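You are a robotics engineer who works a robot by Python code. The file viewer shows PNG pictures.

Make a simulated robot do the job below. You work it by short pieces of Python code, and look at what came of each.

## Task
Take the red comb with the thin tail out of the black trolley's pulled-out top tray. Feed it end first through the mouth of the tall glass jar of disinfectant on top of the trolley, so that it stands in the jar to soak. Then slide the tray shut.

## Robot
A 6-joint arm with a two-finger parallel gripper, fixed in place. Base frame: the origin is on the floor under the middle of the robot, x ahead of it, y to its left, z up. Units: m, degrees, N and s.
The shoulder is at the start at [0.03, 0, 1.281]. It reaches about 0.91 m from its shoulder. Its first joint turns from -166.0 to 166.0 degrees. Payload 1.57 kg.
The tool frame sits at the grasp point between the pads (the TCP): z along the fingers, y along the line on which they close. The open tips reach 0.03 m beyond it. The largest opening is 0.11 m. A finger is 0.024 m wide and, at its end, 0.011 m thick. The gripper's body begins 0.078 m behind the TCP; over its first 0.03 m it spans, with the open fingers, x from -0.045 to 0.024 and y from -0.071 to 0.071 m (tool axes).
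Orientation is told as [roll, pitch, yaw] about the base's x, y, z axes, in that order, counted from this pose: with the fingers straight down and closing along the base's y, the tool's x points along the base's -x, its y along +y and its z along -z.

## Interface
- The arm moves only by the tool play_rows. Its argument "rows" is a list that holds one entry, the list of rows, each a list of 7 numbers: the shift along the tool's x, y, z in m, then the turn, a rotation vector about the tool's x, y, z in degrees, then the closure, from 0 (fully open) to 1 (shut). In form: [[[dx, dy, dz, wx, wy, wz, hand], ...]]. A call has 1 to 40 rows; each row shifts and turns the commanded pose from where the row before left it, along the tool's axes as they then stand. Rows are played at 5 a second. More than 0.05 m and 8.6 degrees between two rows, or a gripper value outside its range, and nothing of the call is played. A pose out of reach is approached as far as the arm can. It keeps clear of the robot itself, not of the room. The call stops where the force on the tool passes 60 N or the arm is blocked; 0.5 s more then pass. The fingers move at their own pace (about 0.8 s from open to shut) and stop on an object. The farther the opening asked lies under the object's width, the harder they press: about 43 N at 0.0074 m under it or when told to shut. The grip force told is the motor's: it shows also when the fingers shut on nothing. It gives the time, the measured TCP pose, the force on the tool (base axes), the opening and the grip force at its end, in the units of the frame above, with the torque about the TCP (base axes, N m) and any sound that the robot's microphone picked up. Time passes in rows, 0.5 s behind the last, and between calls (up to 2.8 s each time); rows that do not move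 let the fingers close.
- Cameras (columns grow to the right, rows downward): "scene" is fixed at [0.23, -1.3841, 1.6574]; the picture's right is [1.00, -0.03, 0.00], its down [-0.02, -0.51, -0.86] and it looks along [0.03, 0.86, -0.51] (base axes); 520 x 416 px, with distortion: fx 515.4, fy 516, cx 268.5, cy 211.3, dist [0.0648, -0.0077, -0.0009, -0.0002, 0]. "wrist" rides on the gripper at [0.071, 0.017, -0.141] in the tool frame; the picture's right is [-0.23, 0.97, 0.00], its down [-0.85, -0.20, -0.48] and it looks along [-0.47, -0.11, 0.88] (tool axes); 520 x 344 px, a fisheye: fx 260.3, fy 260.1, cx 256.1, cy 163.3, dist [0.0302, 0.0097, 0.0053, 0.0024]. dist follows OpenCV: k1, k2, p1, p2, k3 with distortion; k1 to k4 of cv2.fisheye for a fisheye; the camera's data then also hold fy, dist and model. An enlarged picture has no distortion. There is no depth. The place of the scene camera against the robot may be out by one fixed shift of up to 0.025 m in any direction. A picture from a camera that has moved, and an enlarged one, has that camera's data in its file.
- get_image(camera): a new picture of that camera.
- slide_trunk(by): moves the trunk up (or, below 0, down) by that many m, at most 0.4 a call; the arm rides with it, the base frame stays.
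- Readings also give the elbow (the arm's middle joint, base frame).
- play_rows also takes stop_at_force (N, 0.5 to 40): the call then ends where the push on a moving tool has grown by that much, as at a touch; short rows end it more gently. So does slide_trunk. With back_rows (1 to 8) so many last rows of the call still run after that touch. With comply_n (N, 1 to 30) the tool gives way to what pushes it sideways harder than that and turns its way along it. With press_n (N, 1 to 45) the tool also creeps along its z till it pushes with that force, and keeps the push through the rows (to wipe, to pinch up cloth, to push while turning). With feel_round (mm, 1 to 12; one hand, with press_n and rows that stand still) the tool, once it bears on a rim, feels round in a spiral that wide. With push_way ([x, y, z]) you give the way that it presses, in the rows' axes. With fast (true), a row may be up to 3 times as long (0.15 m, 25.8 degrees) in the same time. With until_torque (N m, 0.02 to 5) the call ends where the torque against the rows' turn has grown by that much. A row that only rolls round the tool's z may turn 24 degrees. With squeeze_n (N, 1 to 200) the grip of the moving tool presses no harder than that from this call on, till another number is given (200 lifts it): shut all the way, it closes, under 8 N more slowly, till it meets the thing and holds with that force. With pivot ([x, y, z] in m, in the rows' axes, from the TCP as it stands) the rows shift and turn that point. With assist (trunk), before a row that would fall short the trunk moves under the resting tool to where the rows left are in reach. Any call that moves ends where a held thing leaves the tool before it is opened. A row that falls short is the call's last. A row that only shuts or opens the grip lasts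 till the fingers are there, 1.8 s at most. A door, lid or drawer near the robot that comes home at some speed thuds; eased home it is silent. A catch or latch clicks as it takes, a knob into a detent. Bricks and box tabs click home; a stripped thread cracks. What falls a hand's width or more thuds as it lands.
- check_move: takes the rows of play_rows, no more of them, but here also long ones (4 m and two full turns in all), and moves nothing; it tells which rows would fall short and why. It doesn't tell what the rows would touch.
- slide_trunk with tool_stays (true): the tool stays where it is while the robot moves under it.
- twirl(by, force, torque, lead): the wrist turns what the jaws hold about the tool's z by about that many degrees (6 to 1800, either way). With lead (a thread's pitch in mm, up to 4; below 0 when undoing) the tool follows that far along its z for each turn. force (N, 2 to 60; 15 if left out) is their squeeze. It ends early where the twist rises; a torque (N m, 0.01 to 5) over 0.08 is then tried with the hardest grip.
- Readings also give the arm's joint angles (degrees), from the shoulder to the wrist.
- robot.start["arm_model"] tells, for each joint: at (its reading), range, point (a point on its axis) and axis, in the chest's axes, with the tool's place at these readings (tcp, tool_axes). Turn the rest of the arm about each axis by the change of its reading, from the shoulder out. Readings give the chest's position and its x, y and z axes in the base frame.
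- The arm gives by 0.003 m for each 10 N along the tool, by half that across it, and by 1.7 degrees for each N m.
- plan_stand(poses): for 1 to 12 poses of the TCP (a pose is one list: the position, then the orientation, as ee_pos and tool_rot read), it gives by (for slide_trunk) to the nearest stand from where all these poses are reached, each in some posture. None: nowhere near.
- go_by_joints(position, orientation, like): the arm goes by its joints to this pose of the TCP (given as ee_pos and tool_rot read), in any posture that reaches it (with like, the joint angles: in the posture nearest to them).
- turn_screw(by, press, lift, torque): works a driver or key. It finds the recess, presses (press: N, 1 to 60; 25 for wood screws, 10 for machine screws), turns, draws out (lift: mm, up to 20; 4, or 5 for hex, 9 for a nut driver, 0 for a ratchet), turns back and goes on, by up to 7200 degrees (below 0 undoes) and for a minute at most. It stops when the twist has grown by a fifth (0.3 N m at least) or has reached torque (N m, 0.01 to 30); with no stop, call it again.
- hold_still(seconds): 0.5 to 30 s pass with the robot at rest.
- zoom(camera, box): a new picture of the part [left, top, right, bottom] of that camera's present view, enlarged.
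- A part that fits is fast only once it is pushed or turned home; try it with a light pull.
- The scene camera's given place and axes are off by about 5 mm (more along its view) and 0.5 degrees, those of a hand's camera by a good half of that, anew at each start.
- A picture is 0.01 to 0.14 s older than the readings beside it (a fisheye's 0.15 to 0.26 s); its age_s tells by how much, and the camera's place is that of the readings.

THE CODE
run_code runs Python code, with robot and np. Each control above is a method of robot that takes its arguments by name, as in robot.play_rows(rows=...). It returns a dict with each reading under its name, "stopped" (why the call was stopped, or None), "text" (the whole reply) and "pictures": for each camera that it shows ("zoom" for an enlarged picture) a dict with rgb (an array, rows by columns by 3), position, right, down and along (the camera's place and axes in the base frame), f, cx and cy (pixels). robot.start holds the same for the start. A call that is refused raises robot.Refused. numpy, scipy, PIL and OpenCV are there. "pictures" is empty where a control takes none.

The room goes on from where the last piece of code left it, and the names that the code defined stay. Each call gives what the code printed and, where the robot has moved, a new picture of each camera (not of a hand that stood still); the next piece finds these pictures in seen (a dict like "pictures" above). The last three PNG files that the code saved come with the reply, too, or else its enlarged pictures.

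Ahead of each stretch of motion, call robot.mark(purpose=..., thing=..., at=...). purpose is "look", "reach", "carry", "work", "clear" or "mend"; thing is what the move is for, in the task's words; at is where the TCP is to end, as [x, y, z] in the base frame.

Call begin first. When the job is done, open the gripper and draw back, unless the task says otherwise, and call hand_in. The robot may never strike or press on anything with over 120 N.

Request:
begin()

```text
The code runs in /workdir/runs/start0.
time: 0.0
ee_pos: [0.038, -0.4378, 1.3658]
tool_rot: [0.0, 0.0, 0.0]
ft_force: [-0.3, -1.5, -0.3]
wrist_torque: [0.0, 0.01, 0.0]
finger_gap: 0.1099
gripper_force: 0.2
joint angles: [88.9, 14.1, 0.0, 81.8, -31.4, 101.3, -120.3]
elbow: [0.0338, -0.1189, 1.605]
trunk travel left (down, up): [-0.274, 0.316]
chest position: [0.0001, -0.0009, 1.2805]
chest axes: [[1.0, -0.0002, 0.0], [0.0002, 1.0, 0.0], [0.0, 0.0, 1.0]]
at 0 s; pictures: scene, wrist
```

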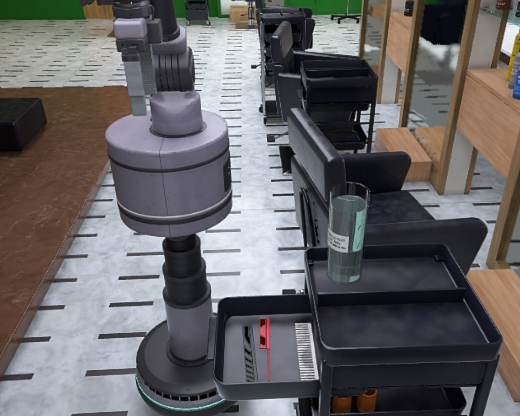

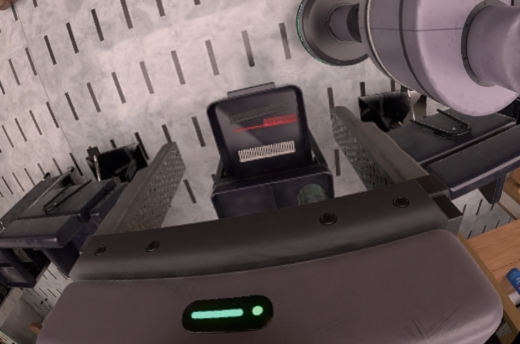

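```python
import json
print({k:(v if k not in('pictures',) else None) for k,v in robot.start.items()})
for k,p in robot.start['pictures'].items():
    print(k,{a:b for a,b in p.items() if a!='rgb'})
z1=robot.zoom(camera='scene',box=[205,280,335,410])
z2=robot.zoom(camera='scene',box=[290,170,410,300])
z3=robot.zoom(camera='wrist',box=[195,70,345,220])
for z in (z1,z2,z3):
    print({a:(b if a!='rgb' else b.shape) for a,b in z['pictures']['zoom'].items()})
```

```text
{'stopped': None, 'text': 'time: 0.0\nee_pos: [0.038, -0.4378, 1.3658]\ntool_rot: [0.0, 0.0, 0.0]\nft_force: [-0.3, -1.5, -0.3]\nwrist_torque: [0.0, 0.01, 0.0]\nfinger_gap: 0.1099\ngripper_force: 0.2\njoint angles: [88.9, 14.1, 0.0, 81.8, -31.4, 101.3, -120.3]\nelbow: [0.0338, -0.1189, 1.605]\ntrunk travel left (down, up): [-0.274, 0.316]\nchest position: [0.0001, -0.0009, 1.2805]\nchest axes: [[1.0, -0.0002, 0.0], [0.0002, 1.0, 0.0], [0.0, 0.0, 1.0]]', 'time': 0.0, 'ee_pos': [0.038, -0.4378, 1.3658], 'tool_rot': [0.0, 0.0, 0.0], 'ft_force': [-0.3, -1.5, -0.3], 'wrist_torque': [0.0, 0.01, 0.0], 'finger_gap': 0.1099, 'gripper_force': 0.2, 'joint angles': [88.9, 14.1, 0.0, 81.8, -31.4, 101.3, -120.3], 'elbow': [0.0338, -0.1189, 1.605], 'trunk travel left (down, up)': [-0.274, 0.316], 'chest position': [0.0001, -0.0009, 1.2805], 'chest axes': [[1.0, -0.0002, 0.0], [0.0002, 1.0, 0.0], [0.0, 0.0, 1.0]], 'pictures': None, 'arm_model': {'at': [88.87, 14.11, 0.0, 81.78, -31.36, 101.33, -120.27], 'range': [[-164.0, 164.0], [-84.0, 118.0], [0.0, 0.0], [2.0, 147.0], [-164.0, 164.0], [-164.0, 164.0], [-172.0, 172.0]], 'point': [[0.03, 0.0, -0.1619], [0.03, 0.0, 0.0], [0.0305, -0.0251, 0.0999], [0.0324, -0.1191, 0.3239], [0.0344, -0.2236, 0.3499], [0.0387, -0.4379, 0.3278], [0.0387, -0.4379, 0.2578]], 'axis': [[0.0, 0.0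, -1.0], [0.9998, 0.0198, 0.0], [0.0, 0.0, 0.0], [0.9998, 0.0198, 0.0], [0.0197, -0.9945, -0.1026], [0.7482, -0.4366, -0.4996], [0.0006, -0.0003, -1.0]], 'slides': [False, False, False, False, False, False, False], 'tcp': [0.0388, -0.4379, 0.0848], 'tool_axes': [[-1.0, -0.0001, -0.0006], [-0.0001, 1.0, -0.0003], [0.0006, -0.0003, -1.0]]}}
scene {'position': array([ 0.23  , -1.3841,  1.6574]), 'right': array([ 0.9994, -0.0342,  0.    ]), 'down': array([-0.0176, -0.5128, -0.8583]), 'along': array([ 0.0294,  0.8578, -0.5131]), 'f': 515.4, 'cx': 268.5, 'cy': 211.3, 'fy': 516.0, 'dist': array([ 0.0648, -0.0077, -0.0009, -0.0002,  0.    ]), 'model': 'radial', 'age_s': 0.018}
wrist {'position': array([-0.0322, -0.4216,  1.5071]), 'right': array([ 0.2273,  0.9738, -0.0012]), 'down': array([ 0.8549, -0.1989,  0.4792]), 'along': array([ 0.4664, -0.1099, -0.8778]), 'f': 260.3, 'cx': 256.1, 'cy': 163.3, 'fy': 260.1, 'dist': array([0.0302, 0.0097, 0.0053, 0.0024]), 'model': 'fisheye', 'age_s': 0.191}
{'position': array([ 0.23  , -1.3841,  1.6574]), 'right': array([ 0.9994, -0.0342,  0.    ]), 'down': array([-0.0176, -0.5128, -0.8583]), 'along': array([ 0.0294,  0.8578, -0.5131]), 'f': 1676.4, 'cx': 255.0, 'cy': -223.0, 'age_s': 0.018, 'rgb': (417, 520, 3)}
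{'position': array([ 0.23  , -1.3841,  1.6574]), 'right': array([ 0.9994, -0.0342,  0.    ]), 'down': array([-0.0176, -0.5128, -0.8583]), 'along': array([ 0.0294,  0.8578, -0.5131]), 'f': 1658.5, 'cx': -1.2, 'cy': 132.5, 'age_s': 0.018, 'rgb': (417, 520, 3)}
{'position': array([-0.0322, -0.4216,  1.5071]), 'right': array([ 0.2273,  0.9738, -0.0012]), 'down': array([ 0.8549, -0.1989,  0.4792]), 'along': array([ 0.4664, -0.1099, -0.8778]), 'f': 842.1, 'cx': 209.0, 'cy': 326.5, 'age_s': 0.191, 'rgb': (520, 520, 3)}
at 0 s; pictures: 002_zoom.png, 003_zoom.png, 004_zoom.png
```

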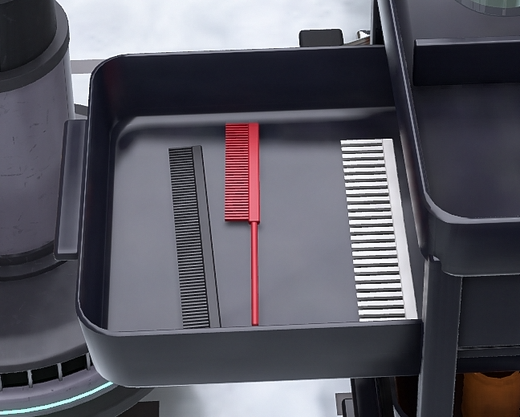

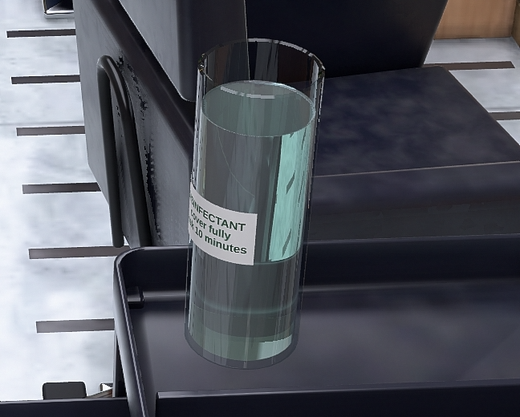

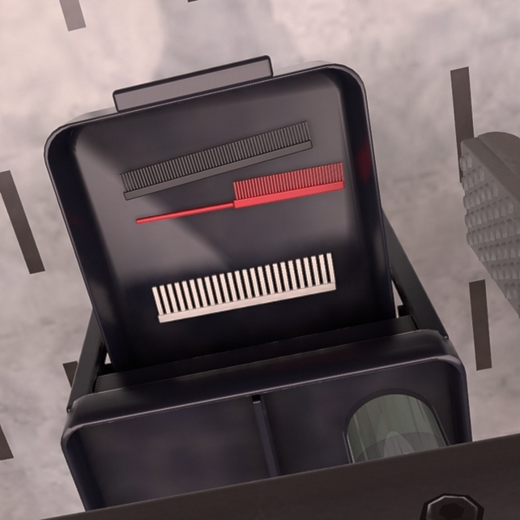

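```python
import cv2
from PIL import Image
from scipy.spatial.transform import Rotation as Rot
Z1=z1['pictures']['zoom'];Z2=z2['pictures']['zoom'];Z3=z3['pictures']['zoom']
def ray(p,u,v):
    fx=p['f'];fy=p.get('fy',fx)
    K=np.array([[fx,0,p['cx']],[0,fy,p['cy']],[0,0,1.]])
    pt=np.array([[[u,v]]],float)
    if p.get('model')=='fisheye':
        x,y=cv2.fisheye.undistortPoints(pt,K,np.array(p['dist'],float))[0,0]
    elif 'dist' in p:
        x,y=cv2.undistortPoints(pt,K,np.array(p['dist'],float))[0,0]
    else:
        x,y=(u-p['cx'])/fx,(v-p['cy'])/fy
    d=x*np.array(p['right'])+y*np.array(p['down'])+np.array(p['along'])
    return np.array(p['position'],float),d/np.linalg.norm(d)
def proj(p,P):
    P=np.atleast_2d(np.array(P,float))-p['position']
    c=np.stack([P@p['right'],P@p['down'],P@p['along']],1)
    fx=p['f'];fy=p.get('fy',fx)
    K=np.array([[fx,0,p['cx']],[0,fy,p['cy']],[0,0,1.]])
    if p.get('model')=='fisheye':
        return cv2.fisheye.projectPoints(c[None],np.zeros(3),np.zeros(3),K,np.array(p['dist'],float))[0][0]
    return cv2.projectPoints(c,np.zeros(3),np.zeros(3),K,np.array(p.get('dist',np.zeros(5)),float))[0][:,0]
def tri(*rs):
    A=np.zeros((3,3));b=np.zeros(3)
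    for o,d in rs:
        M=np.eye(3)-np.outer(d,d);A+=M;b+=M@o
    P=np.linalg.solve(A,b)
    return P,[round(float(np.linalg.norm(np.cross(P-o,d))),4) for o,d in rs]
def onz(r,z):
    o,d=r;return o+d*(z-o[2])/d[2]
np.set_printoptions(precision=4,suppress=True)
for n,a,b in [('head end spine',(258,124),(344,188)),('head end teeth',(226,124),(341,163)),('head start teeth',(225,220),(234,182)),('head start spine',(259,221),(235,208)),
  ('white far spine',(392,139),(335,289)),('white far teeth',(341,141),(333,254)),('black far teeth',(169,149),(309,121)),('handle far top',(66,121),(270,56)),('handle near top',(56,255),(113,92))]:
    print(n,*tri(ray(Z1,*a),ray(Z3,*b)))
za=robot.zoom(camera='wrist',box=[225,95,305,150])['pictures']['zoom']
zb=robot.zoom(camera='scene',box=[315,175,385,225])['pictures']['zoom']
zc=robot.zoom(camera='scene',box=[290,220,520,416])['pictures']['zoom']
```

```text
head end spine [ 0.268  -0.3562  0.713 ] [0.0004, 0.0004]
head end teeth [ 0.2421 -0.3552  0.713 ] [0.0005, 0.0005]
head start teeth [ 0.2385 -0.4603  0.7117] [0.0003, 0.0003]
head start spine [ 0.2642 -0.465   0.7145] [0.0003, 0.0003]
white far spine [ 0.3742 -0.3823  0.7171] [0.0002, 0.0002]
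white far teeth [ 0.3347 -0.3782  0.7134] [0.0011, 0.0011]
black far teeth [ 0.1958 -0.3782  0.7088] [0.0006, 0.0006]
handle far top [ 0.1176 -0.404   0.7644] [0.0001, 0.0001]
handle near top [ 0.1177 -0.5426  0.7656] [0.0015, 0.0015]
at 0 s; pictures: 005_zoom.png, 006_zoom.png, 007_zoom.png
```

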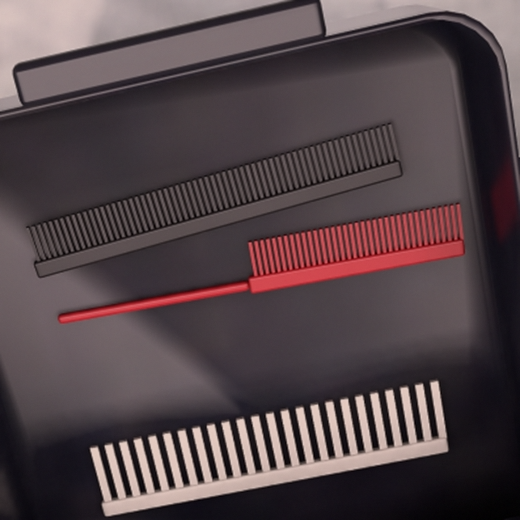

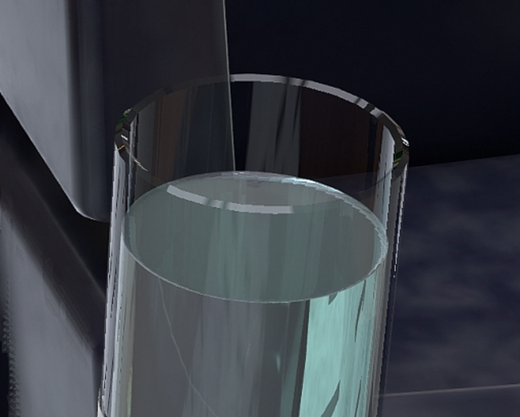

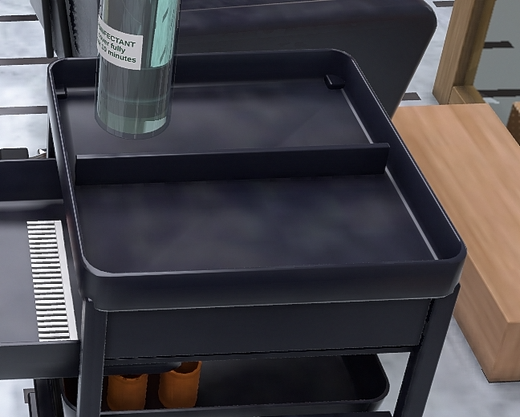

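```python
for n,uv in [('tail tip',(59,319)),('tail root',(250,286)),('spine end',(464,254)),('teeth end',(461,204)),('teeth start',(249,241)),('spine start',(251,293)),('black sp far',(401,175)),('black sp near',(38,278)),('white teeth far',(438,381)),('white teeth near',(92,447))]:
    print(n,onz(ray(za,*uv),0.713))
# trolley top things
print('divider end',*tri(ray(Z3,256,396),ray(zc,77,156)))
print('divider end',*tri(ray(Z3,256,396),ray(Z1,415,41)))
for z in (0.77,0.78,0.79):
    print(z,'rim far',onz(ray(Z1,250,51),z),onz(ray(Z3,379,170),z),'rim near',onz(ray(Z1,250,331),z),onz(ray(Z3,76,260),z),'front',onz(ray(Z1,85,200),z),onz(ray(Z3,200,91),z))
for z in (0.83,0.84,0.85,0.86,0.87,0.88):
    print(z,'top rim far',onz(ray(zc,250,52),z),onz(ray(Z3,467,400),z),'near',onz(ray(zc,250,270),z),onz(ray(Z3,70,480),z),'front',onz(ray(zc,62,170),z),onz(ray(Z3,250,388),z))
zd=robot.zoom(camera='wrist',box=[285,165,345,215])['pictures']['zoom']
ze=robot.zoom(camera='scene',box=[310,240,380,295])['pictures']['zoom']
zf=robot.zoom(camera='scene',box=[195,290,265,405])['pictures']['zoom']
```

```text
tail tip [ 0.2556 -0.565   0.713 ]
tail root [ 0.2604 -0.4653  0.713 ]
spine end [ 0.2683 -0.3564  0.713 ]
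teeth end [ 0.2421 -0.3539  0.713 ]
teeth start [ 0.2369 -0.4607  0.713 ]
spine start [ 0.2642 -0.4656  0.713 ]
black sp far [ 0.2208 -0.3804  0.713 ]
black sp near [ 0.2317 -0.5694  0.713 ]
white teeth far [ 0.3343 -0.3804  0.713 ]
white teeth near [ 0.3303 -0.5673  0.713 ]
divider end [ 0.373  -0.4738  0.8929] [0.0021, 0.0021]
divider end [ 0.3722 -0.4738  0.8934] [0.0018, 0.0018]
0.77 rim far [ 0.262  -0.3328  0.77  ] [ 0.2372 -0.3274  0.77  ] rim near [ 0.2529 -0.6173  0.77  ] [ 0.2601 -0.6213  0.77  ] front [ 0.1371 -0.494   0.77  ] [ 0.1316 -0.4687  0.77  ]
0.78 rim far [ 0.2616 -0.3446  0.78  ] [ 0.2335 -0.3286  0.78  ] rim near [ 0.2527 -0.626   0.78  ] [ 0.2561 -0.6186  0.78  ] front [ 0.1381 -0.5041  0.78  ] [ 0.1294 -0.4681  0.78  ]
0.79 rim far [ 0.2613 -0.3565  0.79  ] [ 0.2299 -0.3299  0.79  ] rim near [ 0.2524 -0.6346  0.79  ] [ 0.2521 -0.6159  0.79  ] front [ 0.1392 -0.5141  0.79  ] [ 0.1272 -0.4674  0.79  ]
0.83 top rim far [ 0.6386 -0.1946  0.83  ] [ 0.4622 -0.2831  0.83  ] near [ 0.5411 -0.5803  0.83  ] [ 0.4688 -0.6846  0.83  ] front [ 0.367  -0.4206  0.83  ] [ 0.4015 -0.4835  0.83  ]
0.84 top rim far [ 0.6337 -0.209   0.84  ] [ 0.4549 -0.2851  0.84  ] near [ 0.5374 -0.59    0.84  ] [ 0.4614 -0.6807  0.84  ] front [ 0.3653 -0.4323  0.84  ] [ 0.3951 -0.4826  0.84  ]
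0.85 top rim far [ 0.6287 -0.2234  0.85  ] [ 0.4476 -0.2872  0.85  ] near [ 0.5336 -0.5997  0.85  ] [ 0.454  -0.6768  0.85  ] front [ 0.3637 -0.4439  0.85  ] [ 0.3887 -0.4816  0.85  ]
0.86 top rim far [ 0.6238 -0.2377  0.86  ] [ 0.4403 -0.2892  0.86  ] near [ 0.5298 -0.6094  0.86  ] [ 0.4466 -0.6729  0.86  ] front [ 0.362  -0.4555  0.86  ] [ 0.3823 -0.4807  0.86  ]
0.87 top rim far [ 0.6188 -0.2521  0.87  ] [ 0.433  -0.2913  0.87  ] near [ 0.5261 -0.6192  0.87  ] [ 0.4392 -0.669   0.87  ] front [ 0.3604 -0.4672  0.87  ] [ 0.3759 -0.4798  0.87  ]
0.88 top rim far [ 0.6139 -0.2665  0.88  ] [ 0.4257 -0.2933  0.88  ] near [ 0.5223 -0.6289  0.88  ] [ 0.4318 -0.6651  0.88  ] front [ 0.3587 -0.4788  0.88  ] [ 0.3695 -0.4789  0.88  ]
at 0 s; pictures: 008_zoom.png, 009_zoom.png, 010_zoom.png
```

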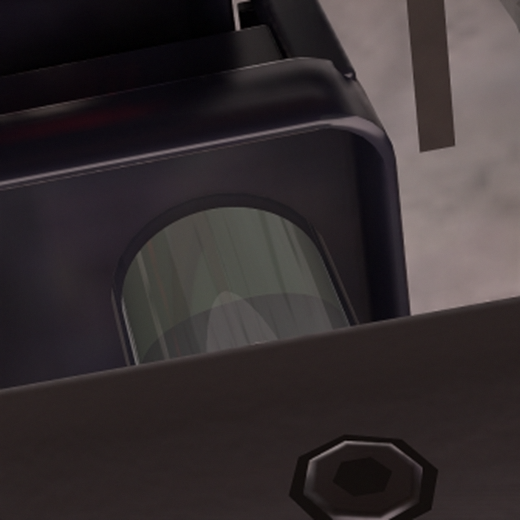

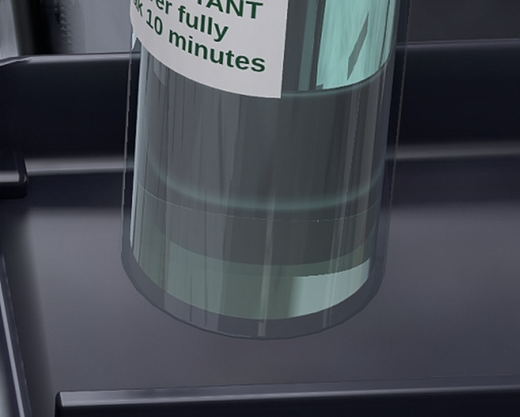

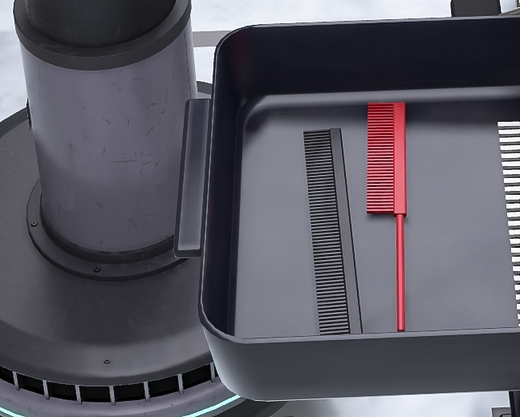

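```python
from scipy.optimize import least_squares
def circ_res(p,uvs,c,r,z):
    out=[]
    for uv in uvs:
        P=onz(ray(p,*uv),z);out.append(np.linalg.norm(P[:2]-c)-r)
    return out
def side_res(p,uvs,c,r):
    out=[]
    for uv in uvs:
        o,d=ray(p,*uv);n=np.array([-d[1],d[0]]);n/=np.linalg.norm(n)
        out.append(abs((c-o[:2])@n)-r)
    return out
def f(x):
    c=x[:2];r,z0,z1=x[2:]
    return circ_res(zb,[(114,137),(409,150),(245,74),(300,79),(370,104),(150,96),(260,213),(175,194)],c,r,z1)+\
      circ_res(ze,[(260,339),(150,303),(360,311),(200,330)],c,r,z0)+circ_res(zd,[(225,193),(150,222),(300,215)],c,r,z0)+\
      side_res(ze,[(123,200),(405,50),(131,5)],c,r)+side_res(zb,[(108,250),(389,350)],c,r)+side_res(zd,[(114,310),(125,362),(357,322),(335,270)],c,r)
s=least_squares(f,[0.44,-0.39,0.04,0.86,1.08]);print(s.x,s.fun)
am=robot.start['arm_model']
print(robot.plan_stand(poses=[[0.255,-0.41,0.745,0,0,90],[0.255,-0.41,0.745,0,0,-90]])['text'])
```

```text
[ 0.4518 -0.363   0.044   0.8616  1.096 ] [ 0.0021 -0.0012  0.0009  0.0005 -0.0007  0.     -0.      0.0009  0.001
 -0.      0.0012  0.0012 -0.0022 -0.0029 -0.001  -0.0015  0.      0.0004
  0.0015 -0.0005 -0.0006 -0.0001  0.0005  0.0003]
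by: -0.1
at 0 s; pictures: scene, wrist
```

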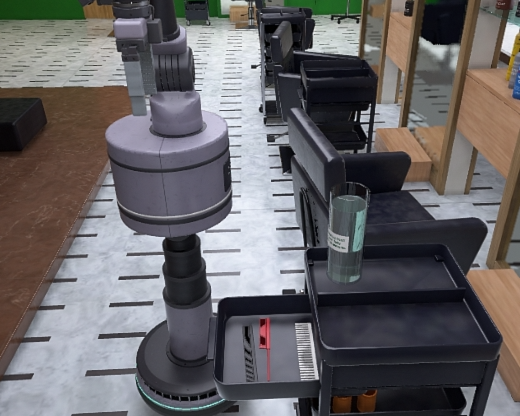

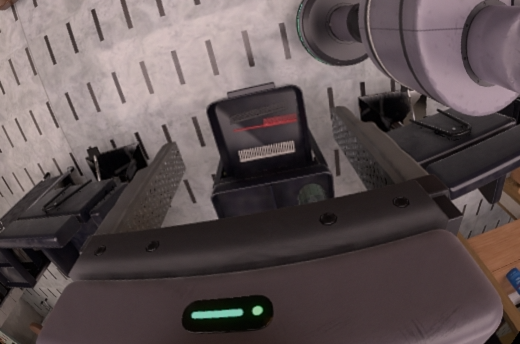

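```python
R0=np.diag([-1.,1,-1])
def Rof(rpy): return Rot.from_euler('xyz',rpy,degrees=True).as_matrix()@R0
def rpyof(R): return Rot.from_matrix(R@R0.T).as_euler('xyz',degrees=True)
def Rzx(z,x):
    z=np.array(z,float);z/=np.linalg.norm(z);x=np.array(x,float);x-=z*(x@z);x/=np.linalg.norm(x)
    return np.stack([x,np.cross(z,x),z],1)
AT=np.array(am['at']);PT=np.array(am['point']);AX=np.array(am['axis'])
def fk(q,chest):
    R=np.eye(3);t=np.zeros(3);pts=[]
    for i in range(7):
        pts.append(R@PT[i]+t+chest)
        if i==2: continue
        Ri=Rot.from_rotvec(AX[i]/np.linalg.norm(AX[i])*np.radians(q[i]-AT[i])).as_matrix()
        t=t+R@(PT[i]-Ri@PT[i]);R=R@Ri
    return R@np.array(am['tcp'])+t+chest,R@np.array(am['tool_axes']).T,np.array(pts)
idx=[0,1,3,4,5,6]
def ik(P,R,q0,chest):
    def g(x):
        q=np.zeros(7);q[idx]=x;p,r,_=fk(q,chest)
        return np.r_[(p-P)*3,Rot.from_matrix(r@R.T).as_rotvec()]
    s=least_squares(g,np.array(q0,float)[idx],method='lm');q=np.zeros(7);q[idx]=s.x
    return q,np.linalg.norm(s.fun)
def az(a,dn): 
    a=np.radians(a);dn=np.radians(dn);return Rzx([np.cos(a)*np.cos(dn),np.sin(a)*np.cos(dn),-np.sin(dn)],[np.cos(a)*np.sin(dn),np.sin(a)*np.sin(dn),np.cos(dn)])
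G=[0.257,-0.55,0.74,0,0,87]
for a in (-90,-70,-50,-30,0):
    R=az(a,5);J=list(np.array([0.452,-0.363,1.115])-0.028*R[:,2])+list(rpyof(R));J2=list(J);J2[2]+=0.21
    Rp=az(0,45)
    P1=[0.07,-0.473,0.78]+list(rpyof(Rp));P2=[0.34,-0.473,0.78]+list(rpyof(Rp))
    print(a,np.round(J,3),robot.plan_stand(poses=[[float(v) for v in p] for p in (G,J,J2,P1,P2)])['text'])
f1=robot.zoom(camera='scene',box=[105,50,175,125])['pictures']['zoom']
f2=robot.zoom(camera='wrist',box=[320,95,430,205])['pictures']['zoom']
f3=robot.zoom(camera='wrist',box=[370,70,520,220])['pictures']['zoom']
```

```text
-90 [ 0.452 -0.335  1.117 -0.    85.    90.   ] by: -0.2
-70 [  0.442  -0.337   1.117   0.     85.    110.   ] by: -0.2
-50 [  0.434  -0.342   1.117  -0.     85.    130.   ] by: -0.2
-30 [  0.428  -0.349   1.117   0.     85.    150.   ] by: -0.2
0 [  0.424  -0.363   1.117   0.     85.    180.   ] by: -0.2
at 0 s; pictures: scene, wrist, 018_zoom.png, 019_zoom.png, 020_zoom.png
```

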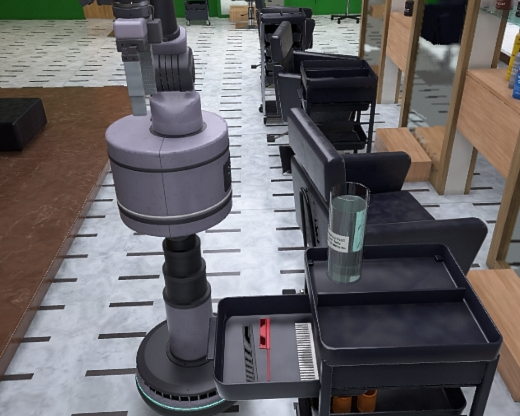

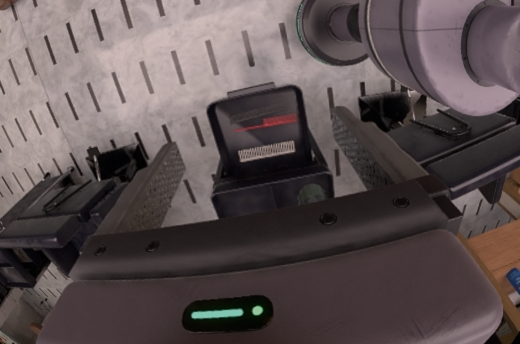

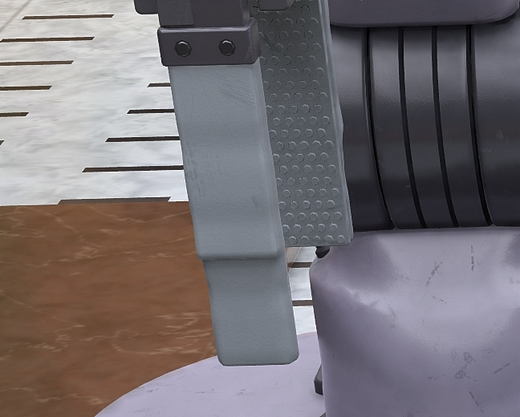

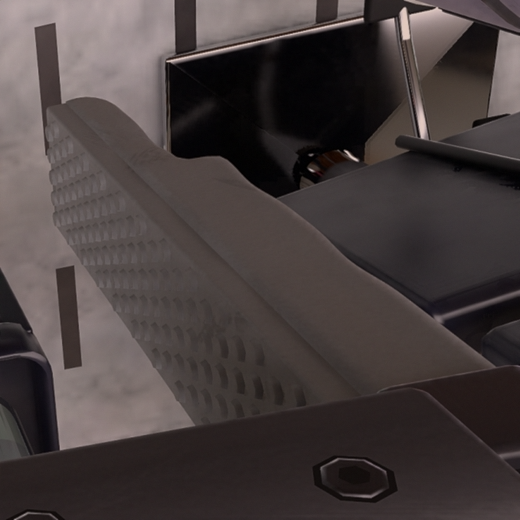

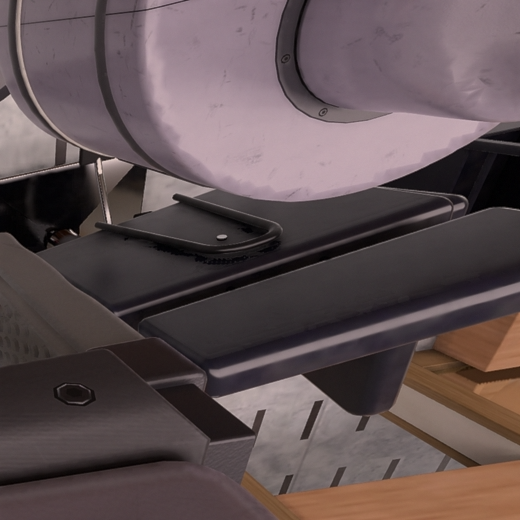

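```python
print(proj(f1,[[0.026,-0.5035,1.3358],[0.050,-0.5035,1.3358],[0.050,-0.3828,1.3358]]),'seen (216,365) (299,363) (353,245)', f1['f'])
print(proj(f2,[[0.026,-0.3828,1.3358],[0.050,-0.3828,1.3358],[0.026,-0.3718,1.3358]]))
S0=robot.start['pictures']['scene']
print('chair top near',tri(ray(S0,337,163),ray(f3,210,378)))
for z in (0.9,0.95,1.0,1.05,1.1): print(z,onz(ray(S0,337,163),z),onz(ray(S0,296,108),z),onz(ray(f3,210,378),z),onz(ray(f3,519,295),z))
from scipy.spatial.transform import Slerp
def interp(Pa,Ra,Pb,Rb,n):
    sl=Slerp([0,1],Rot.from_matrix([Ra,Rb]))
    return [(np.array(Pa)+(np.array(Pb)-Pa)*t,sl(t).as_matrix()) for t in np.linspace(0,1,n+1)[1:]]
def sim(path,q,chest,pr=5):
    for i,(P,R) in enumerate(path):
        q,e=ik(P,R,q,chest)
        if (i+1)%pr==0 or e>1e-3 or i==len(path)-1:
            pts=fk(q,chest)[2];print(i,np.round(q,0),round(e,4),'elbow',np.round(pts[3],2),'wrist',np.round(pts[5],2))
    return q
ch=np.array([0,0,1.08])
Rg=Rof([0,0,87])
q=sim(interp([0.038,-0.4378,1.166],R0,[0.257,-0.55,0.74],Rg,15),AT,ch)
q=sim(interp([0.257,-0.55,0.74],Rg,[0.25,-0.55,0.95],Rg,5),q,ch)
for a in (-90,-60,-40,-10):
    print(a);R=az(a,5);Jp=np.array([0.452,-0.363,1.115])-0.028*R[:,2]
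    q2=sim(interp([0.25,-0.55,0.95],Rg,Jp+[0,0,0.21],R,20),q,ch)
    q2=sim(interp(Jp+[0,0,0.21],R,Jp,R,5),q2,ch)
```

```text
[[234.3181 352.4236]
 [310.8782 351.5058]
 [366.7547 230.8552]] seen (216,365) (299,363) (353,245) 2899.1
[[ 43.2565  97.2641]
 [ 54.432  217.5873]
 [105.0564  83.4887]]
chair top near (array([0.4963, 0.0783, 0.9562]), [0.0014, 0.0014])
0.9 [0.5163 0.1925 0.9   ] [0.4207 0.7392 0.9   ] [0.5522 0.1308 0.9   ] [0.497  0.5249 0.9   ]
0.95 [0.4974 0.0884 0.95  ] [0.4081 0.599  0.95  ] [0.5041 0.0853 0.95  ] [0.4534 0.4469 0.95  ]
1.0 [ 0.4785 -0.0157  1.    ] [0.3955 0.4589 1.    ] [0.456  0.0398 1.    ] [0.4098 0.369  1.    ]
1.05 [ 0.4596 -0.1198  1.05  ] [0.383  0.3187 1.05  ] [ 0.4078 -0.0057  1.05  ] [0.3662 0.291  1.05  ]
1.1 [ 0.4407 -0.2238  1.1   ] [0.3704 0.1785 1.1   ] [ 0.3597 -0.0512  1.1   ] [0.3227 0.2131 1.1   ]
4 [  80.   26.    0.   90.  -21.   75. -130.] 0.0 elbow [ 0.06 -0.18  1.37] wrist [ 0.11 -0.48  1.27]
9 [  73.   45.    0.   85.  -16.   59. -147.] 0.0 elbow [ 0.11 -0.26  1.3 ] wrist [ 0.18 -0.51  1.13]
14 [  68.   69.    0.   62.  -15.   56. -170.] 0.0 elbow [ 0.16 -0.31  1.17] wrist [ 0.26 -0.55  0.98]
4 [  68.   49.    0.   62.  -23.   81. -178.] 0.0 elbow [ 0.14 -0.26  1.28] wrist [ 0.25 -0.55  1.19]
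-90
4 [  56.   27.    0.   88.  -31.   57. -150.] 0.0 elbow [ 0.13 -0.16  1.37] wrist [ 0.3  -0.41  1.27]
9 [  41.   14.    0.   98.  -60.   55. -118.] 0.0 elbow [ 0.12 -0.08  1.4 ] wrist [ 0.35 -0.28  1.32]
14 [  25.   11.    0.   99.  -90.   71. -101.] 0.0 elbow [ 0.12 -0.04  1.41] wrist [ 0.4  -0.17  1.34]
19 [  12.   14.    0.   93. -116.   92. -101.] 0.0 elbow [ 0.15 -0.03  1.4 ] wrist [ 0.45 -0.09  1.35]
4 [  12.   30.    0.  111. -124.   94.  -67.] 0.0 elbow [ 0.23 -0.04  1.36] wrist [ 0.45 -0.09  1.14]
-60
4 [  60.   25.    0.   91.  -20.   50. -162.] 0.0 elbow [ 0.12 -0.15  1.38] wrist [ 0.27 -0.41  1.27]
9 [  48.    8.    0.  107.  -40.   33. -135.] 0.0 elbow [ 0.09 -0.06  1.41] wrist [ 0.29 -0.29  1.32]
14 [ 36.  -2.   0. 114. -84.  32. -94.] 0.0 elbow [ 0.05 -0.01  1.42] wrist [ 0.3  -0.19  1.34]
19 [  24.   -5.    0.  116. -121.   44.  -74.] 0.0 elbow [ 0.03 -0.    1.43] wrist [ 0.32 -0.13  1.35]
4 [  24.   16.    0.  135. -159.   73.  -39.] 0.0 elbow [ 0.15 -0.05  1.4 ] wrist [ 0.32 -0.13  1.14]
-40
4 [  62.   24.    0.   92.  -12.   49. -173.] 0.0 elbow [ 0.11 -0.15  1.38] wrist [ 0.25 -0.42  1.27]
9 [  55.    6.    0.  109.   -6.   25. -171.] 0.0 elbow [ 0.07 -0.06  1.42] wrist [ 0.25 -0.31  1.31]
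14 [  48.   -5.    0.  118.  -15.    3. -158.] 0.0 elbow [ 0.03 -0.    1.43] wrist [ 0.24 -0.23  1.34]
19 [  41.  -10.    0.  120.   -1.  -18. -171.] 0.0 elbow [0.01 0.02 1.42] wrist [ 0.25 -0.19  1.35]
4 [  41.   13.    0.  141.   17.  -69. -160.] 0.0 elbow [ 0.11 -0.07  1.41] wrist [ 0.25 -0.19  1.14]
-10
4 [  66.   25.    0.   91.   -1.   51. -191.] 0.0 elbow [ 0.1  -0.16  1.38] wrist [ 0.22 -0.44  1.27]
9 [  65.    9.    0.  106.   35.   37. -228.] 0.0 elbow [ 0.07 -0.08  1.41] wrist [ 0.19 -0.36  1.31]
14 [  65.    1.    0.  112.   69.   44. -276.] 0.0 elbow [ 0.05 -0.04  1.42] wrist [ 0.18 -0.32  1.33]
19 [  64.    1.    0.  109.   81.   64. -308.] 0.0 elbow [ 0.05 -0.04  1.42] wrist [ 0.19 -0.32  1.35]
4 [  64.   21.    0.  128.   97.   80. -355.] 0.0 elbow [ 0.1  -0.14  1.39] wrist [ 0.19 -0.32  1.14]
at 0 s; pictures: none, as the robot has not moved
```

```python
def azB(a,dn):
    R=az(a,dn).copy();R[:,0]*=-1;R[:,1]*=-1;return R
Rg=Rof([0,0,-93])
for zc_ in (1.08,1.13):
  ch=np.array([0,0,zc_]);print('chest',zc_)
  q=sim(interp([0.038,-0.4378,zc_+0.086],R0,[0.257,-0.55,0.74],Rg,15),AT,ch,15)
  q=sim(interp([0.257,-0.55,0.74],Rg,[0.25,-0.55,0.9],Rg,5),q,ch)
  for a in (-80,0,15,30):
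    print(a);R=azB(a,5);Jp=np.array([0.452,-0.363,1.11])-0.028*R[:,2]
    q2=sim(interp([0.25,-0.55,0.9],Rg,Jp+[0,0,0.23],azB(a,0),20),q,ch,10)
    q2=sim(interp(Jp+[0,0,0.23],azB(a,0),Jp,azB(a,10),5),q2,ch)
    q2=sim(interp(Jp,azB(a,10),[0.07,-0.473,0.78],azB(0,55),20),q2,ch,10)
  q2=sim(interp([0.07,-0.473,0.78],azB(0,55),[0.33,-0.473,0.78],azB(0,55),5),q2,ch,10)
```

```text
chest 1.08
14 [ 68.  69.   0.  62. -15.  56.  10.] 0.0 elbow [ 0.16 -0.31  1.17] wrist [ 0.26 -0.55  0.98]
4 [ 68.  53.   0.  65. -20.  73.   4.] 0.0 elbow [ 0.14 -0.27  1.26] wrist [ 0.25 -0.55  1.14]
-80
9 [ 42.  12.   0. 106. -62.  43.  69.] 0.0 elbow [ 0.11 -0.07  1.41] wrist [ 0.33 -0.27  1.29]
19 [  14.    7.    0.  103. -121.   79.   89.] 0.0 elbow [ 0.1  -0.02  1.42] wrist [ 0.4  -0.1   1.34]
4 [  15.   23.    0.  120. -126.   79.  120.] 0.0 elbow [ 0.19 -0.04  1.38] wrist [ 0.41 -0.1   1.15]
9 [  72.   24.    0.  145. -226.   56.  162.] 0.0 elbow [ 0.08 -0.16  1.38] wrist [ 0.11 -0.26  1.08]
19 [ 102.   56.    0.   97. -326.   56.  203.] 0.0 elbow [-0.03 -0.3   1.24] wrist [-0.07 -0.47  0.98]
0
9 [ 69.  12.   0. 108.  48.  41. -67.] 0.0 elbow [ 0.07 -0.1   1.41] wrist [ 0.18 -0.37  1.28]
19 [  67.    8.    0.  102.   75.   81. -135.] 0.0 elbow [ 0.06 -0.08  1.42] wrist [ 0.18 -0.36  1.34]
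4 [  67.   23.    0.  118.   79.   80. -165.] 0.0 elbow [ 0.1  -0.16  1.38] wrist [ 0.18 -0.36  1.15]
9 [  88.   36.    0.  115.   54.   72. -166.] 0.0 elbow [ 0.04 -0.23  1.34] wrist [ 0.04 -0.42  1.08]
19 [ 102.   56.    0.   97.   34.   56. -157.] 0.0 elbow [-0.03 -0.3   1.24] wrist [-0.07 -0.47  0.98]
15
9 [ 72.  16.   0. 103.  46.  54. -76.] 0.0 elbow [ 0.07 -0.12  1.4 ] wrist [ 0.16 -0.41  1.28]
19 [  70.   19.    0.   86.   60.  102. -138.] 0.0 elbow [ 0.08 -0.14  1.39] wrist [ 0.19 -0.43  1.34]
4 [  69.   32.    0.  103.   59.   94. -162.] 0.0 elbow [ 0.11 -0.2   1.35] wrist [ 0.19 -0.43  1.15]
9 [  88.   40.    0.  107.   43.   79. -164.] 0.0 elbow [ 0.04 -0.25  1.32] wrist [ 0.04 -0.45  1.08]
19 [ 102.   56.    0.   97.   34.   56. -157.] 0.0 elbow [-0.03 -0.3   1.24] wrist [-0.07 -0.47  0.98]
30
9 [ 75.  21.   0.  96.  41.  67. -82.] 0.0 elbow [ 0.07 -0.15  1.39] wrist [ 0.15 -0.44  1.27]
19 [  69.   32.    0.   66.   46.  123. -141.] 0.0 elbow [ 0.11 -0.2   1.35] wrist [ 0.22 -0.5   1.34]
4 [  69.   42.    0.   85.   40.  111. -163.] 0.0 elbow [ 0.12 -0.24  1.31] wrist [ 0.22 -0.5   1.15]
9 [  87.   43.    0.   99.   34.   86. -163.] 0.0 elbow [ 0.04 -0.26  1.3 ] wrist [ 0.05 -0.48  1.08]
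19 [ 102.   56.    0.   97.   34.   56. -157.] 0.0 elbow [-0.03 -0.3   1.24] wrist [-0.07 -0.47  0.98]
4 [  71.   57.    0.   92.   54.   43. -138.] 0.0 elbow [ 0.13 -0.29  1.23] wrist [ 0.19 -0.47  0.98]
chest 1.13
14 [ 68.  76.   0.  58. -14.  54.  11.] 0.0 elbow [ 0.16 -0.32  1.18] wrist [ 0.26 -0.55  0.98]
4 [ 68.  57.   0.  66. -18.  66.   7.] 0.0 elbow [ 0.14 -0.29  1.29] wrist [ 0.25 -0.55  1.14]
-80
9 [ 42.  16.   0. 111. -71.  38.  83.] 0.0 elbow [ 0.12 -0.09  1.45] wrist [ 0.33 -0.27  1.29]
19 [  14.    9.    0.  109. -126.   81.   98.] 0.0 elbow [ 0.12 -0.02  1.46] wrist [ 0.4  -0.1   1.34]
4 [  15.   29.    0.  121. -130.   82.  128.] 0.0 elbow [ 0.22 -0.05  1.41] wrist [ 0.41 -0.1   1.15]
9 [  72.   35.    0.  144. -225.   66.  153.] 0.0 elbow [ 0.1  -0.21  1.39] wrist [ 0.11 -0.26  1.08]
19 [ 102.   63.    0.   93. -322.   53.  200.] 0.0 elbow [-0.04 -0.32  1.25] wrist [-0.07 -0.47  0.98]
0
9 [ 69.  16.   0. 112.  61.  36. -80.] 0.0 elbow [ 0.08 -0.12  1.45] wrist [ 0.18 -0.37  1.28]
19 [  67.   10.    0.  108.   77.   83. -144.] 0.0 elbow [ 0.07 -0.09  1.46] wrist [ 0.18 -0.36  1.34]
4 [  67.   30.    0.  120.   81.   83. -174.] 0.0 elbow [ 0.11 -0.19  1.41] wrist [ 0.18 -0.36  1.15]
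9 [  88.   43.    0.  114.   58.   70. -173.] 0.0 elbow [ 0.04 -0.26  1.35] wrist [ 0.04 -0.42  1.08]
19 [ 102.   63.    0.   93.   38.   53. -160.] 0.0 elbow [-0.04 -0.32  1.25] wrist [-0.07 -0.47  0.98]
15
9 [ 72.  20.   0. 107.  55.  50. -85.] 0.0 elbow [ 0.08 -0.14  1.44] wrist [ 0.16 -0.41  1.28]
19 [  70.   21.    0.   93.   60.  103. -146.] 0.0 elbow [ 0.08 -0.15  1.44] wrist [ 0.19 -0.43  1.34]
4 [  69.   37.    0.  104.   60.   94. -169.] 0.0 elbow [ 0.11 -0.22  1.38] wrist [ 0.19 -0.43  1.15]
9 [  88.   46.    0.  106.   47.   76. -169.] 0.0 elbow [ 0.04 -0.27  1.34] wrist [ 0.04 -0.45  1.08]
19 [ 102.   63.    0.   93.   38.   53. -160.] 0.0 elbow [-0.04 -0.32  1.25] wrist [-0.07 -0.47  0.98]
30
9 [ 75.  25.   0. 100.  48.  62. -89.] 0.0 elbow [ 0.08 -0.17  1.43] wrist [ 0.15 -0.44  1.27]
19 [  69.   33.    0.   73.   45.  123. -149.] 0.0 elbow [ 0.11 -0.2   1.4 ] wrist [ 0.22 -0.5   1.34]
4 [  69.   46.    0.   86.   41.  109. -168.] 0.0 elbow [ 0.13 -0.26  1.34] wrist [ 0.22 -0.5   1.15]
9 [  87.   50.    0.   98.   37.   83. -167.] 0.0 elbow [ 0.04 -0.28  1.32] wrist [ 0.05 -0.48  1.08]
19 [ 102.   63.    0.   93.   38.   53. -160.] 0.0 elbow [-0.04 -0.32  1.25] wrist [-0.07 -0.47  0.98]
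4 [  71.   64.    0.   89.   59.   41. -144.] 0.0 elbow [ 0.13 -0.31  1.25] wrist [ 0.19 -0.47  0.98]
at 0 s; pictures: none, as the robot has not moved
```

```python
W0=robot.start['pictures']['wrist']
for uv in [(500,300),(460,240),(45,330),(70,285),(462,215)]:
    o,d=ray(W0,*uv);P=o+d*((0.038-0.028)-o[0])/d[0];print(uv,R0.T@(P-[0.038,-0.4378,1.3658]))
robot.mark(purpose='reach',thing='red comb with the thin tail',at=[0.256,-0.555,0.74])
st=robot.slide_trunk(by=-0.22);print(st['text'])
g1=robot.zoom(camera='scene',box=[70,30,250,220])['pictures']['zoom']
w1=robot.zoom(camera='wrist',box=[190,100,350,215])['pictures']['zoom']
```

```text
(500, 300) [ 0.028   0.0483 -0.1271]
(460, 240) [ 0.028   0.0489 -0.1121]
(45, 330) [ 0.028  -0.0453 -0.1234]
(70, 285) [ 0.028  -0.0452 -0.1091]
(462, 215) [ 0.028   0.0538 -0.1058]
time: 3.3
ee_pos: [0.0391, -0.4382, 1.1473]
tool_rot: [0.0, 0.0, 0.0]
ft_force: [0.0, -0.3, -0.5]
wrist_torque: [0.03, 0.01, 0.02]
finger_gap: 0.1099
gripper_force: 0.0
joint angles: [88.9, 14.1, 0.0, 81.7, -31.4, 101.4, -120.3]
elbow: [0.0312, -0.1164, 1.3883]
trunk travel left (down, up): [-0.054, 0.536]
chest position: [0.0001, -0.0005, 1.0631]
chest axes: [[1.0, 0.0, 0.0], [0.0, 1.0, 0.0], [0.0, 0.0, 1.0]]
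at 3 s; pictures: scene, wrist, 023_zoom.png, 024_zoom.png
```

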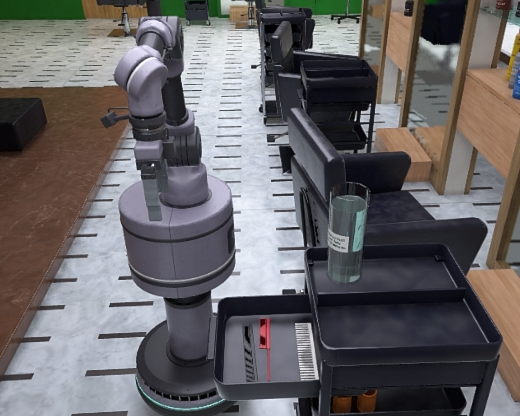

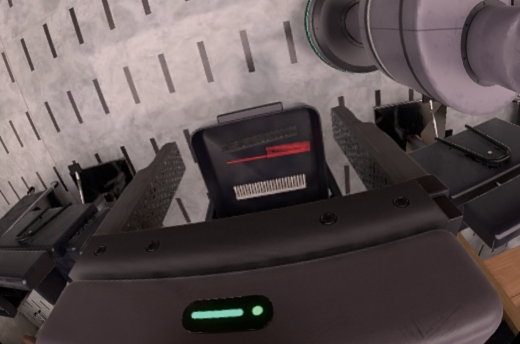

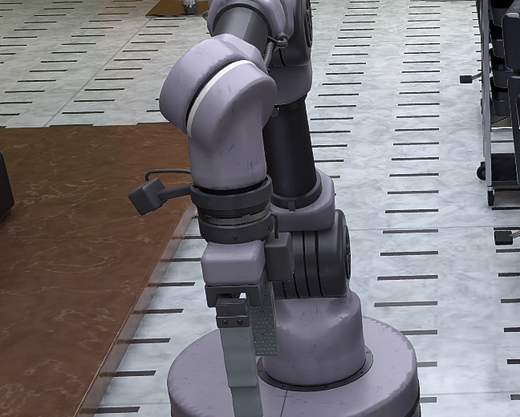

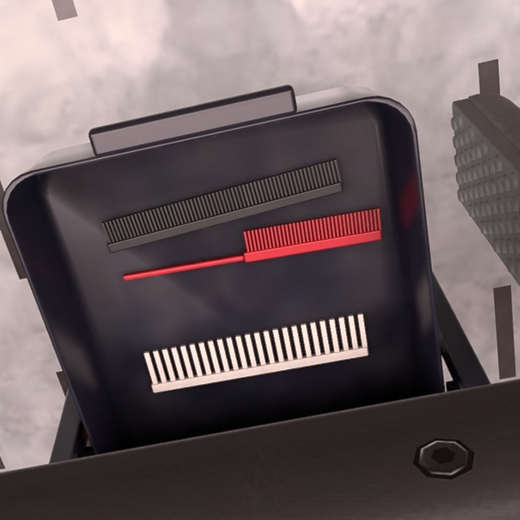

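```python
for n,a,b in [('tail tip',(59,319),(123,277)),('spine end',(464,254),(381,238)),('teeth start',(249,241),(244,232))]:
    print(n,*tri(ray(za,*a),ray(w1,*b)),onz(ray(w1,*b),0.713))
def cur(s): return np.array(s['ee_pos']),Rof(s['tool_rot'])
def rows_of(P,R,path,hands):
    rows=[]
    if np.isscalar(hands): hands=[hands]*len(path)
    for (Pn,Rn),h in zip(path,hands):
        rows.append([float(v) for v in np.r_[R.T@(Pn-P),Rot.from_matrix(R.T@Rn).as_rotvec(degrees=True),h]]);P,R=Pn,Rn
    return rows
def ease(n):
    t=np.linspace(0,1,n+1)[1:];return 0.5-0.5*np.cos(np.pi*t)
def bez(C,t):
    C=[np.array(c,float) for c in C]
    while len(C)>1: C=[a+(b-a)*t for a,b in zip(C[:-1],C[1:])]
    return C[0]
def curve(C,Ra,Rb,n,r0=0,r1=1):
    sl=Slerp([0,1],Rot.from_matrix([Ra,Rb]));out=[]
    for i,t in enumerate(ease(n)):
        u=np.clip(((i+1)/n-r0)/(r1-r0),0,1);u=0.5-0.5*np.cos(np.pi*u)
        out.append((bez(C,t),sl(u).as_matrix()))
    return out
def mx(rows):
    r=np.array(rows);return np.linalg.norm(r[:,:3],axis=1).max(),np.linalg.norm(r[:,3:6],axis=1).max()
P,R=cur(st)
Rg=Rof([0,0,-92.7]);HO=1-0.018/0.11
path=curve([P,[0.2,-0.53,1.05],[0.256,-0.555,0.92],[0.256,-0.555,0.80]],R,Rg,22,0,0.92)
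rows=rows_of(P,R,path,np.clip(np.linspace(0,1.3,22),0,1)*HO);print(mx(rows))
c=robot.check_move(rows=[rows]);print(c['text'])
```

```text
tail tip [ 0.2615 -0.5672  0.6975] [0.0007, 0.0007] [ 0.254  -0.5628  0.713 ]
spine end [ 0.2702 -0.3548  0.707 ] [0.0011, 0.0011] [ 0.2668 -0.3545  0.713 ]
teeth start [ 0.2374 -0.4598  0.712 ] [0.0009, 0.0009] [ 0.237  -0.4588  0.713 ]
(np.float64(0.0319260587574571), np.float64(7.174591379739496))
every row is in reach
at 3 s; pictures: scene, wrist
```

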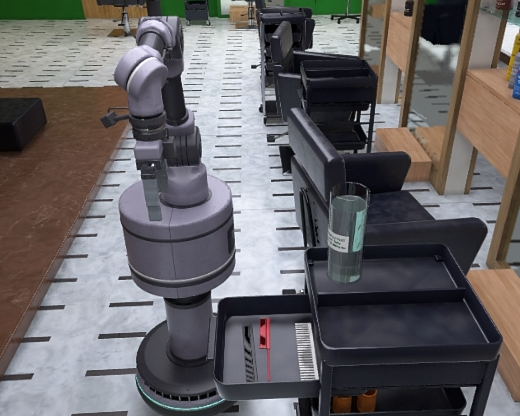

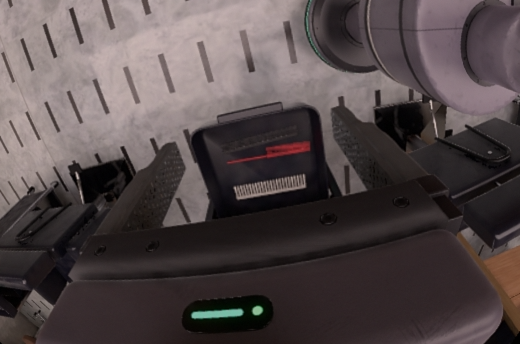

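```python
robot.mark(purpose='reach',thing='red comb with the thin tail',at=[0.256,-0.555,0.74])
st=robot.play_rows(rows=[rows]);print(st['text'])
w2=robot.zoom(camera='wrist',box=[160,0,340,180])['pictures']['zoom']
s2=robot.zoom(camera='scene',box=[205,290,335,400])['pictures']['zoom']
```

```text
time: 8.0
ee_pos: [0.2569, -0.555, 0.7979]
tool_rot: [-0.3, 0.1, -92.7]
ft_force: [0.2, 0.8, 0.1]
wrist_torque: [-0.02, -0.04, 0.0]
finger_gap: 0.0192
gripper_force: 0.1
joint angles: [67.7, 61.6, 0.0, 63.3, -17.7, 64.7, 7.4]
elbow: [0.1517, -0.2979, 1.1909]
joints allow a turn about the tool's z of: [160.0, -180.0]
trunk travel left (down, up): [-0.054, 0.536]
chest position: [0.0001, -0.0005, 1.063]
chest axes: [[1.0, 0.0, 0.0], [0.0, 1.0, 0.0], [0.0, 0.0, 1.0]]
at 8 s; pictures: scene, wrist, 029_zoom.png, 030_zoom.png
```

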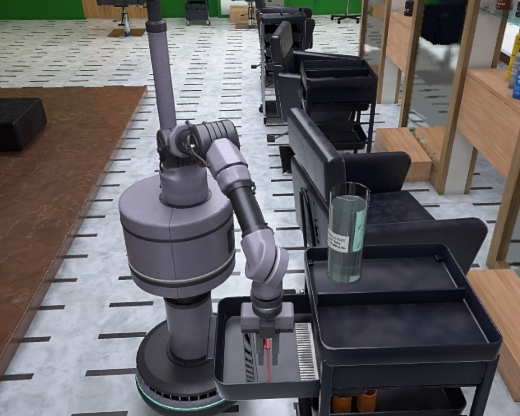

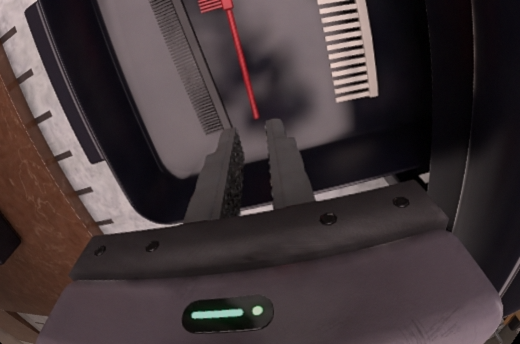

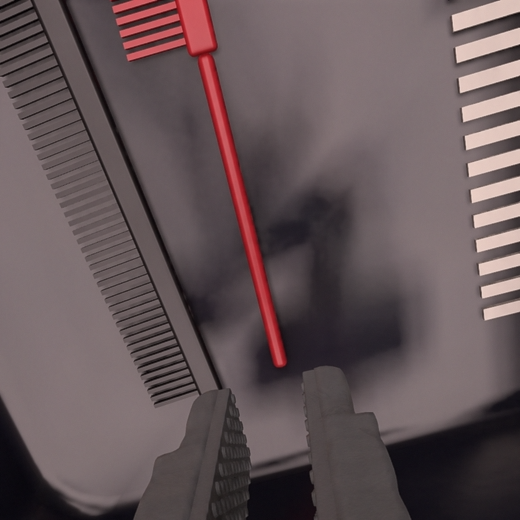

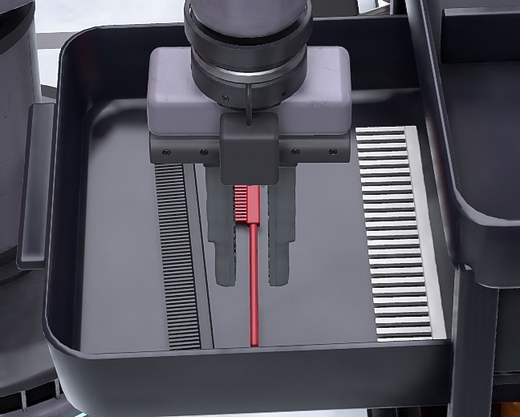

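```python
P,R=cur(st)
print('tail tip',*tri(ray(za,59,319),ray(w1,123,277),ray(w2,281,367)))
print('teeth start',*tri(ray(za,249,241),ray(w1,244,232),ray(w2,127,61)))
print('tail root',*tri(ray(za,250,286),ray(w1,245,257),ray(w2,205,55)))
print('white near teeth',*tri(ray(za,90,447),ray(w1,144,353),ray(w2,485,320)))
for z in (0.707,0.711,0.715):
    print(z,[R.T@(onz(ray(w2,*uv),z)-P) for uv in [(281,367),(205,55),(219,385)]])
# fingertips: predicted vs seen
g=st['finger_gap']/2
print(proj(w2,[P+R@v for v in ([0.012,-g,0.03],[0.012,g,0.03],[0.012,-g-0.011,0.03],[0.012,g+0.011,0.03])]))
print(proj(s2,[P+R@v for v in ([-0.012,-g,0.03],[-0.012,g,0.03],[-0.012,-g-0.011,0.03],[-0.012,g+0.011,0.03])]),s2['f'])
print(w2['f'],w2['position'])
w3=robot.zoom(camera='wrist',box=[210,90,295,160])['pictures']['zoom']
print(proj(w3,[P+R@v for v in ([0.012,-g,0.03],[0.012,g,0.03],[0.012,-g-0.011,0.03],[0.012,g+0.011,0.03])]))
```

```text
tail tip [ 0.257  -0.5639  0.7068] [0.0023, 0.0004, 0.0026]
teeth start [ 0.2376 -0.4583  0.7128] [0.0025, 0.0007, 0.0031]
tail root [ 0.2606 -0.4628  0.7117] [0.0026, 0.001, 0.0027]
white near teeth [ 0.3352 -0.5685  0.7016] [0.002, 0.0011, 0.0024]
0.707 [array([-0.0063,  0.0002,  0.0909]), array([0.0953, 0.    , 0.0911]), array([-0.0079, -0.0246,  0.091 ])]
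0.711 [array([-0.005 ,  0.0005,  0.0869]), array([0.0949, 0.0003, 0.0871]), array([-0.0066, -0.0239,  0.087 ])]
0.715 [array([-0.0037,  0.0008,  0.0829]), array([0.0945, 0.0006, 0.0831]), array([-0.0052, -0.0232,  0.083 ])]
[[234.1106 384.4967]
 [300.4513 369.6198]
 [196.7696 392.8704]
 [339.142  360.9434]]
[[234.7421 286.3617]
 [267.5643 286.8063]
 [215.9418 286.1071]
 [286.3728 287.0611]] 1980.1
634.5 [ 0.2773 -0.4854  0.938 ]
[[173.5348 272.4391]
 [334.6344 236.3125]
 [ 82.8572 292.7736]
 [428.5898 215.2429]]
at 8 s; pictures: 032_zoom.png
```

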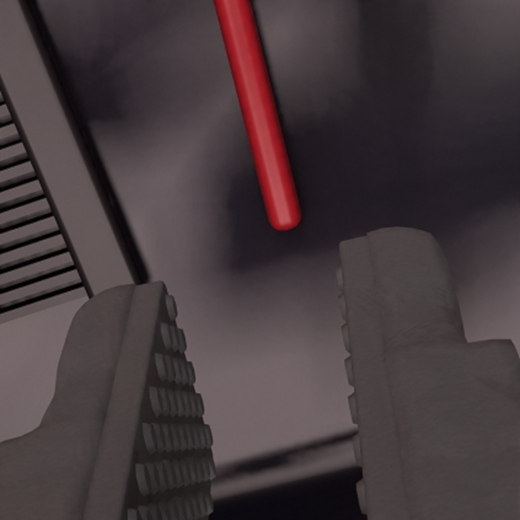

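```python
P,R=cur(st)
Pt=P+R@np.array([0.003,0.0004,0.06]);print(Pt)
zs=[0.793,0.788,0.783,0.778,0.773,0.768,0.763,0.758,0.753,0.749,0.746]+list(np.arange(0.7445,0.728,-0.0012))
path=[]
for i,z in enumerate(zs):
    u=min(1,(i+1)/6);path.append((np.r_[P[:2]+(Pt[:2]-P[:2])*u,z],Slerp([0,1],Rot.from_matrix([R,Rg]))(u).as_matrix()))
rows=rows_of(P,R,path,HO)
robot.mark(purpose='reach',thing='red comb with the thin tail',at=[float(Pt[0]),float(Pt[1]),0.738])
st=robot.play_rows(rows=[rows],stop_at_force=3);print(st['text'])
w4=robot.zoom(camera='wrist',box=[200,70,300,160])['pictures']['zoom']
s4=robot.zoom(camera='scene',box=[230,340,310,400])['pictures']['zoom']
```

```text
[ 0.2571 -0.5519  0.7379]
time: 12.7
ee_pos: [0.2567, -0.5522, 0.7373]
tool_rot: [0.3, 0.0, -92.6]
ft_force: [-0.3, 0.2, 0.5]
wrist_torque: [0.01, 0.01, 0.0]
finger_gap: 0.0192
gripper_force: 0.0
joint angles: [67.8, 67.8, 0.0, 62.6, -15.1, 58.0, 9.0]
elbow: [0.1563, -0.305, 1.1564]
joints allow a turn about the tool's z of: [160.0, -180.0]
trunk travel left (down, up): [-0.054, 0.536]
chest position: [0.0001, -0.0005, 1.063]
chest axes: [[1.0, 0.0, 0.0], [0.0, 1.0, 0.0], [0.0, 0.0, 1.0]]
stopped in row 21: the force on the tool changed by as much as was asked; the commanded pose now lies on the row's line, as far along as the tool got
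at 13 s; pictures: scene, wrist, 034_zoom.png, 035_zoom.png
```

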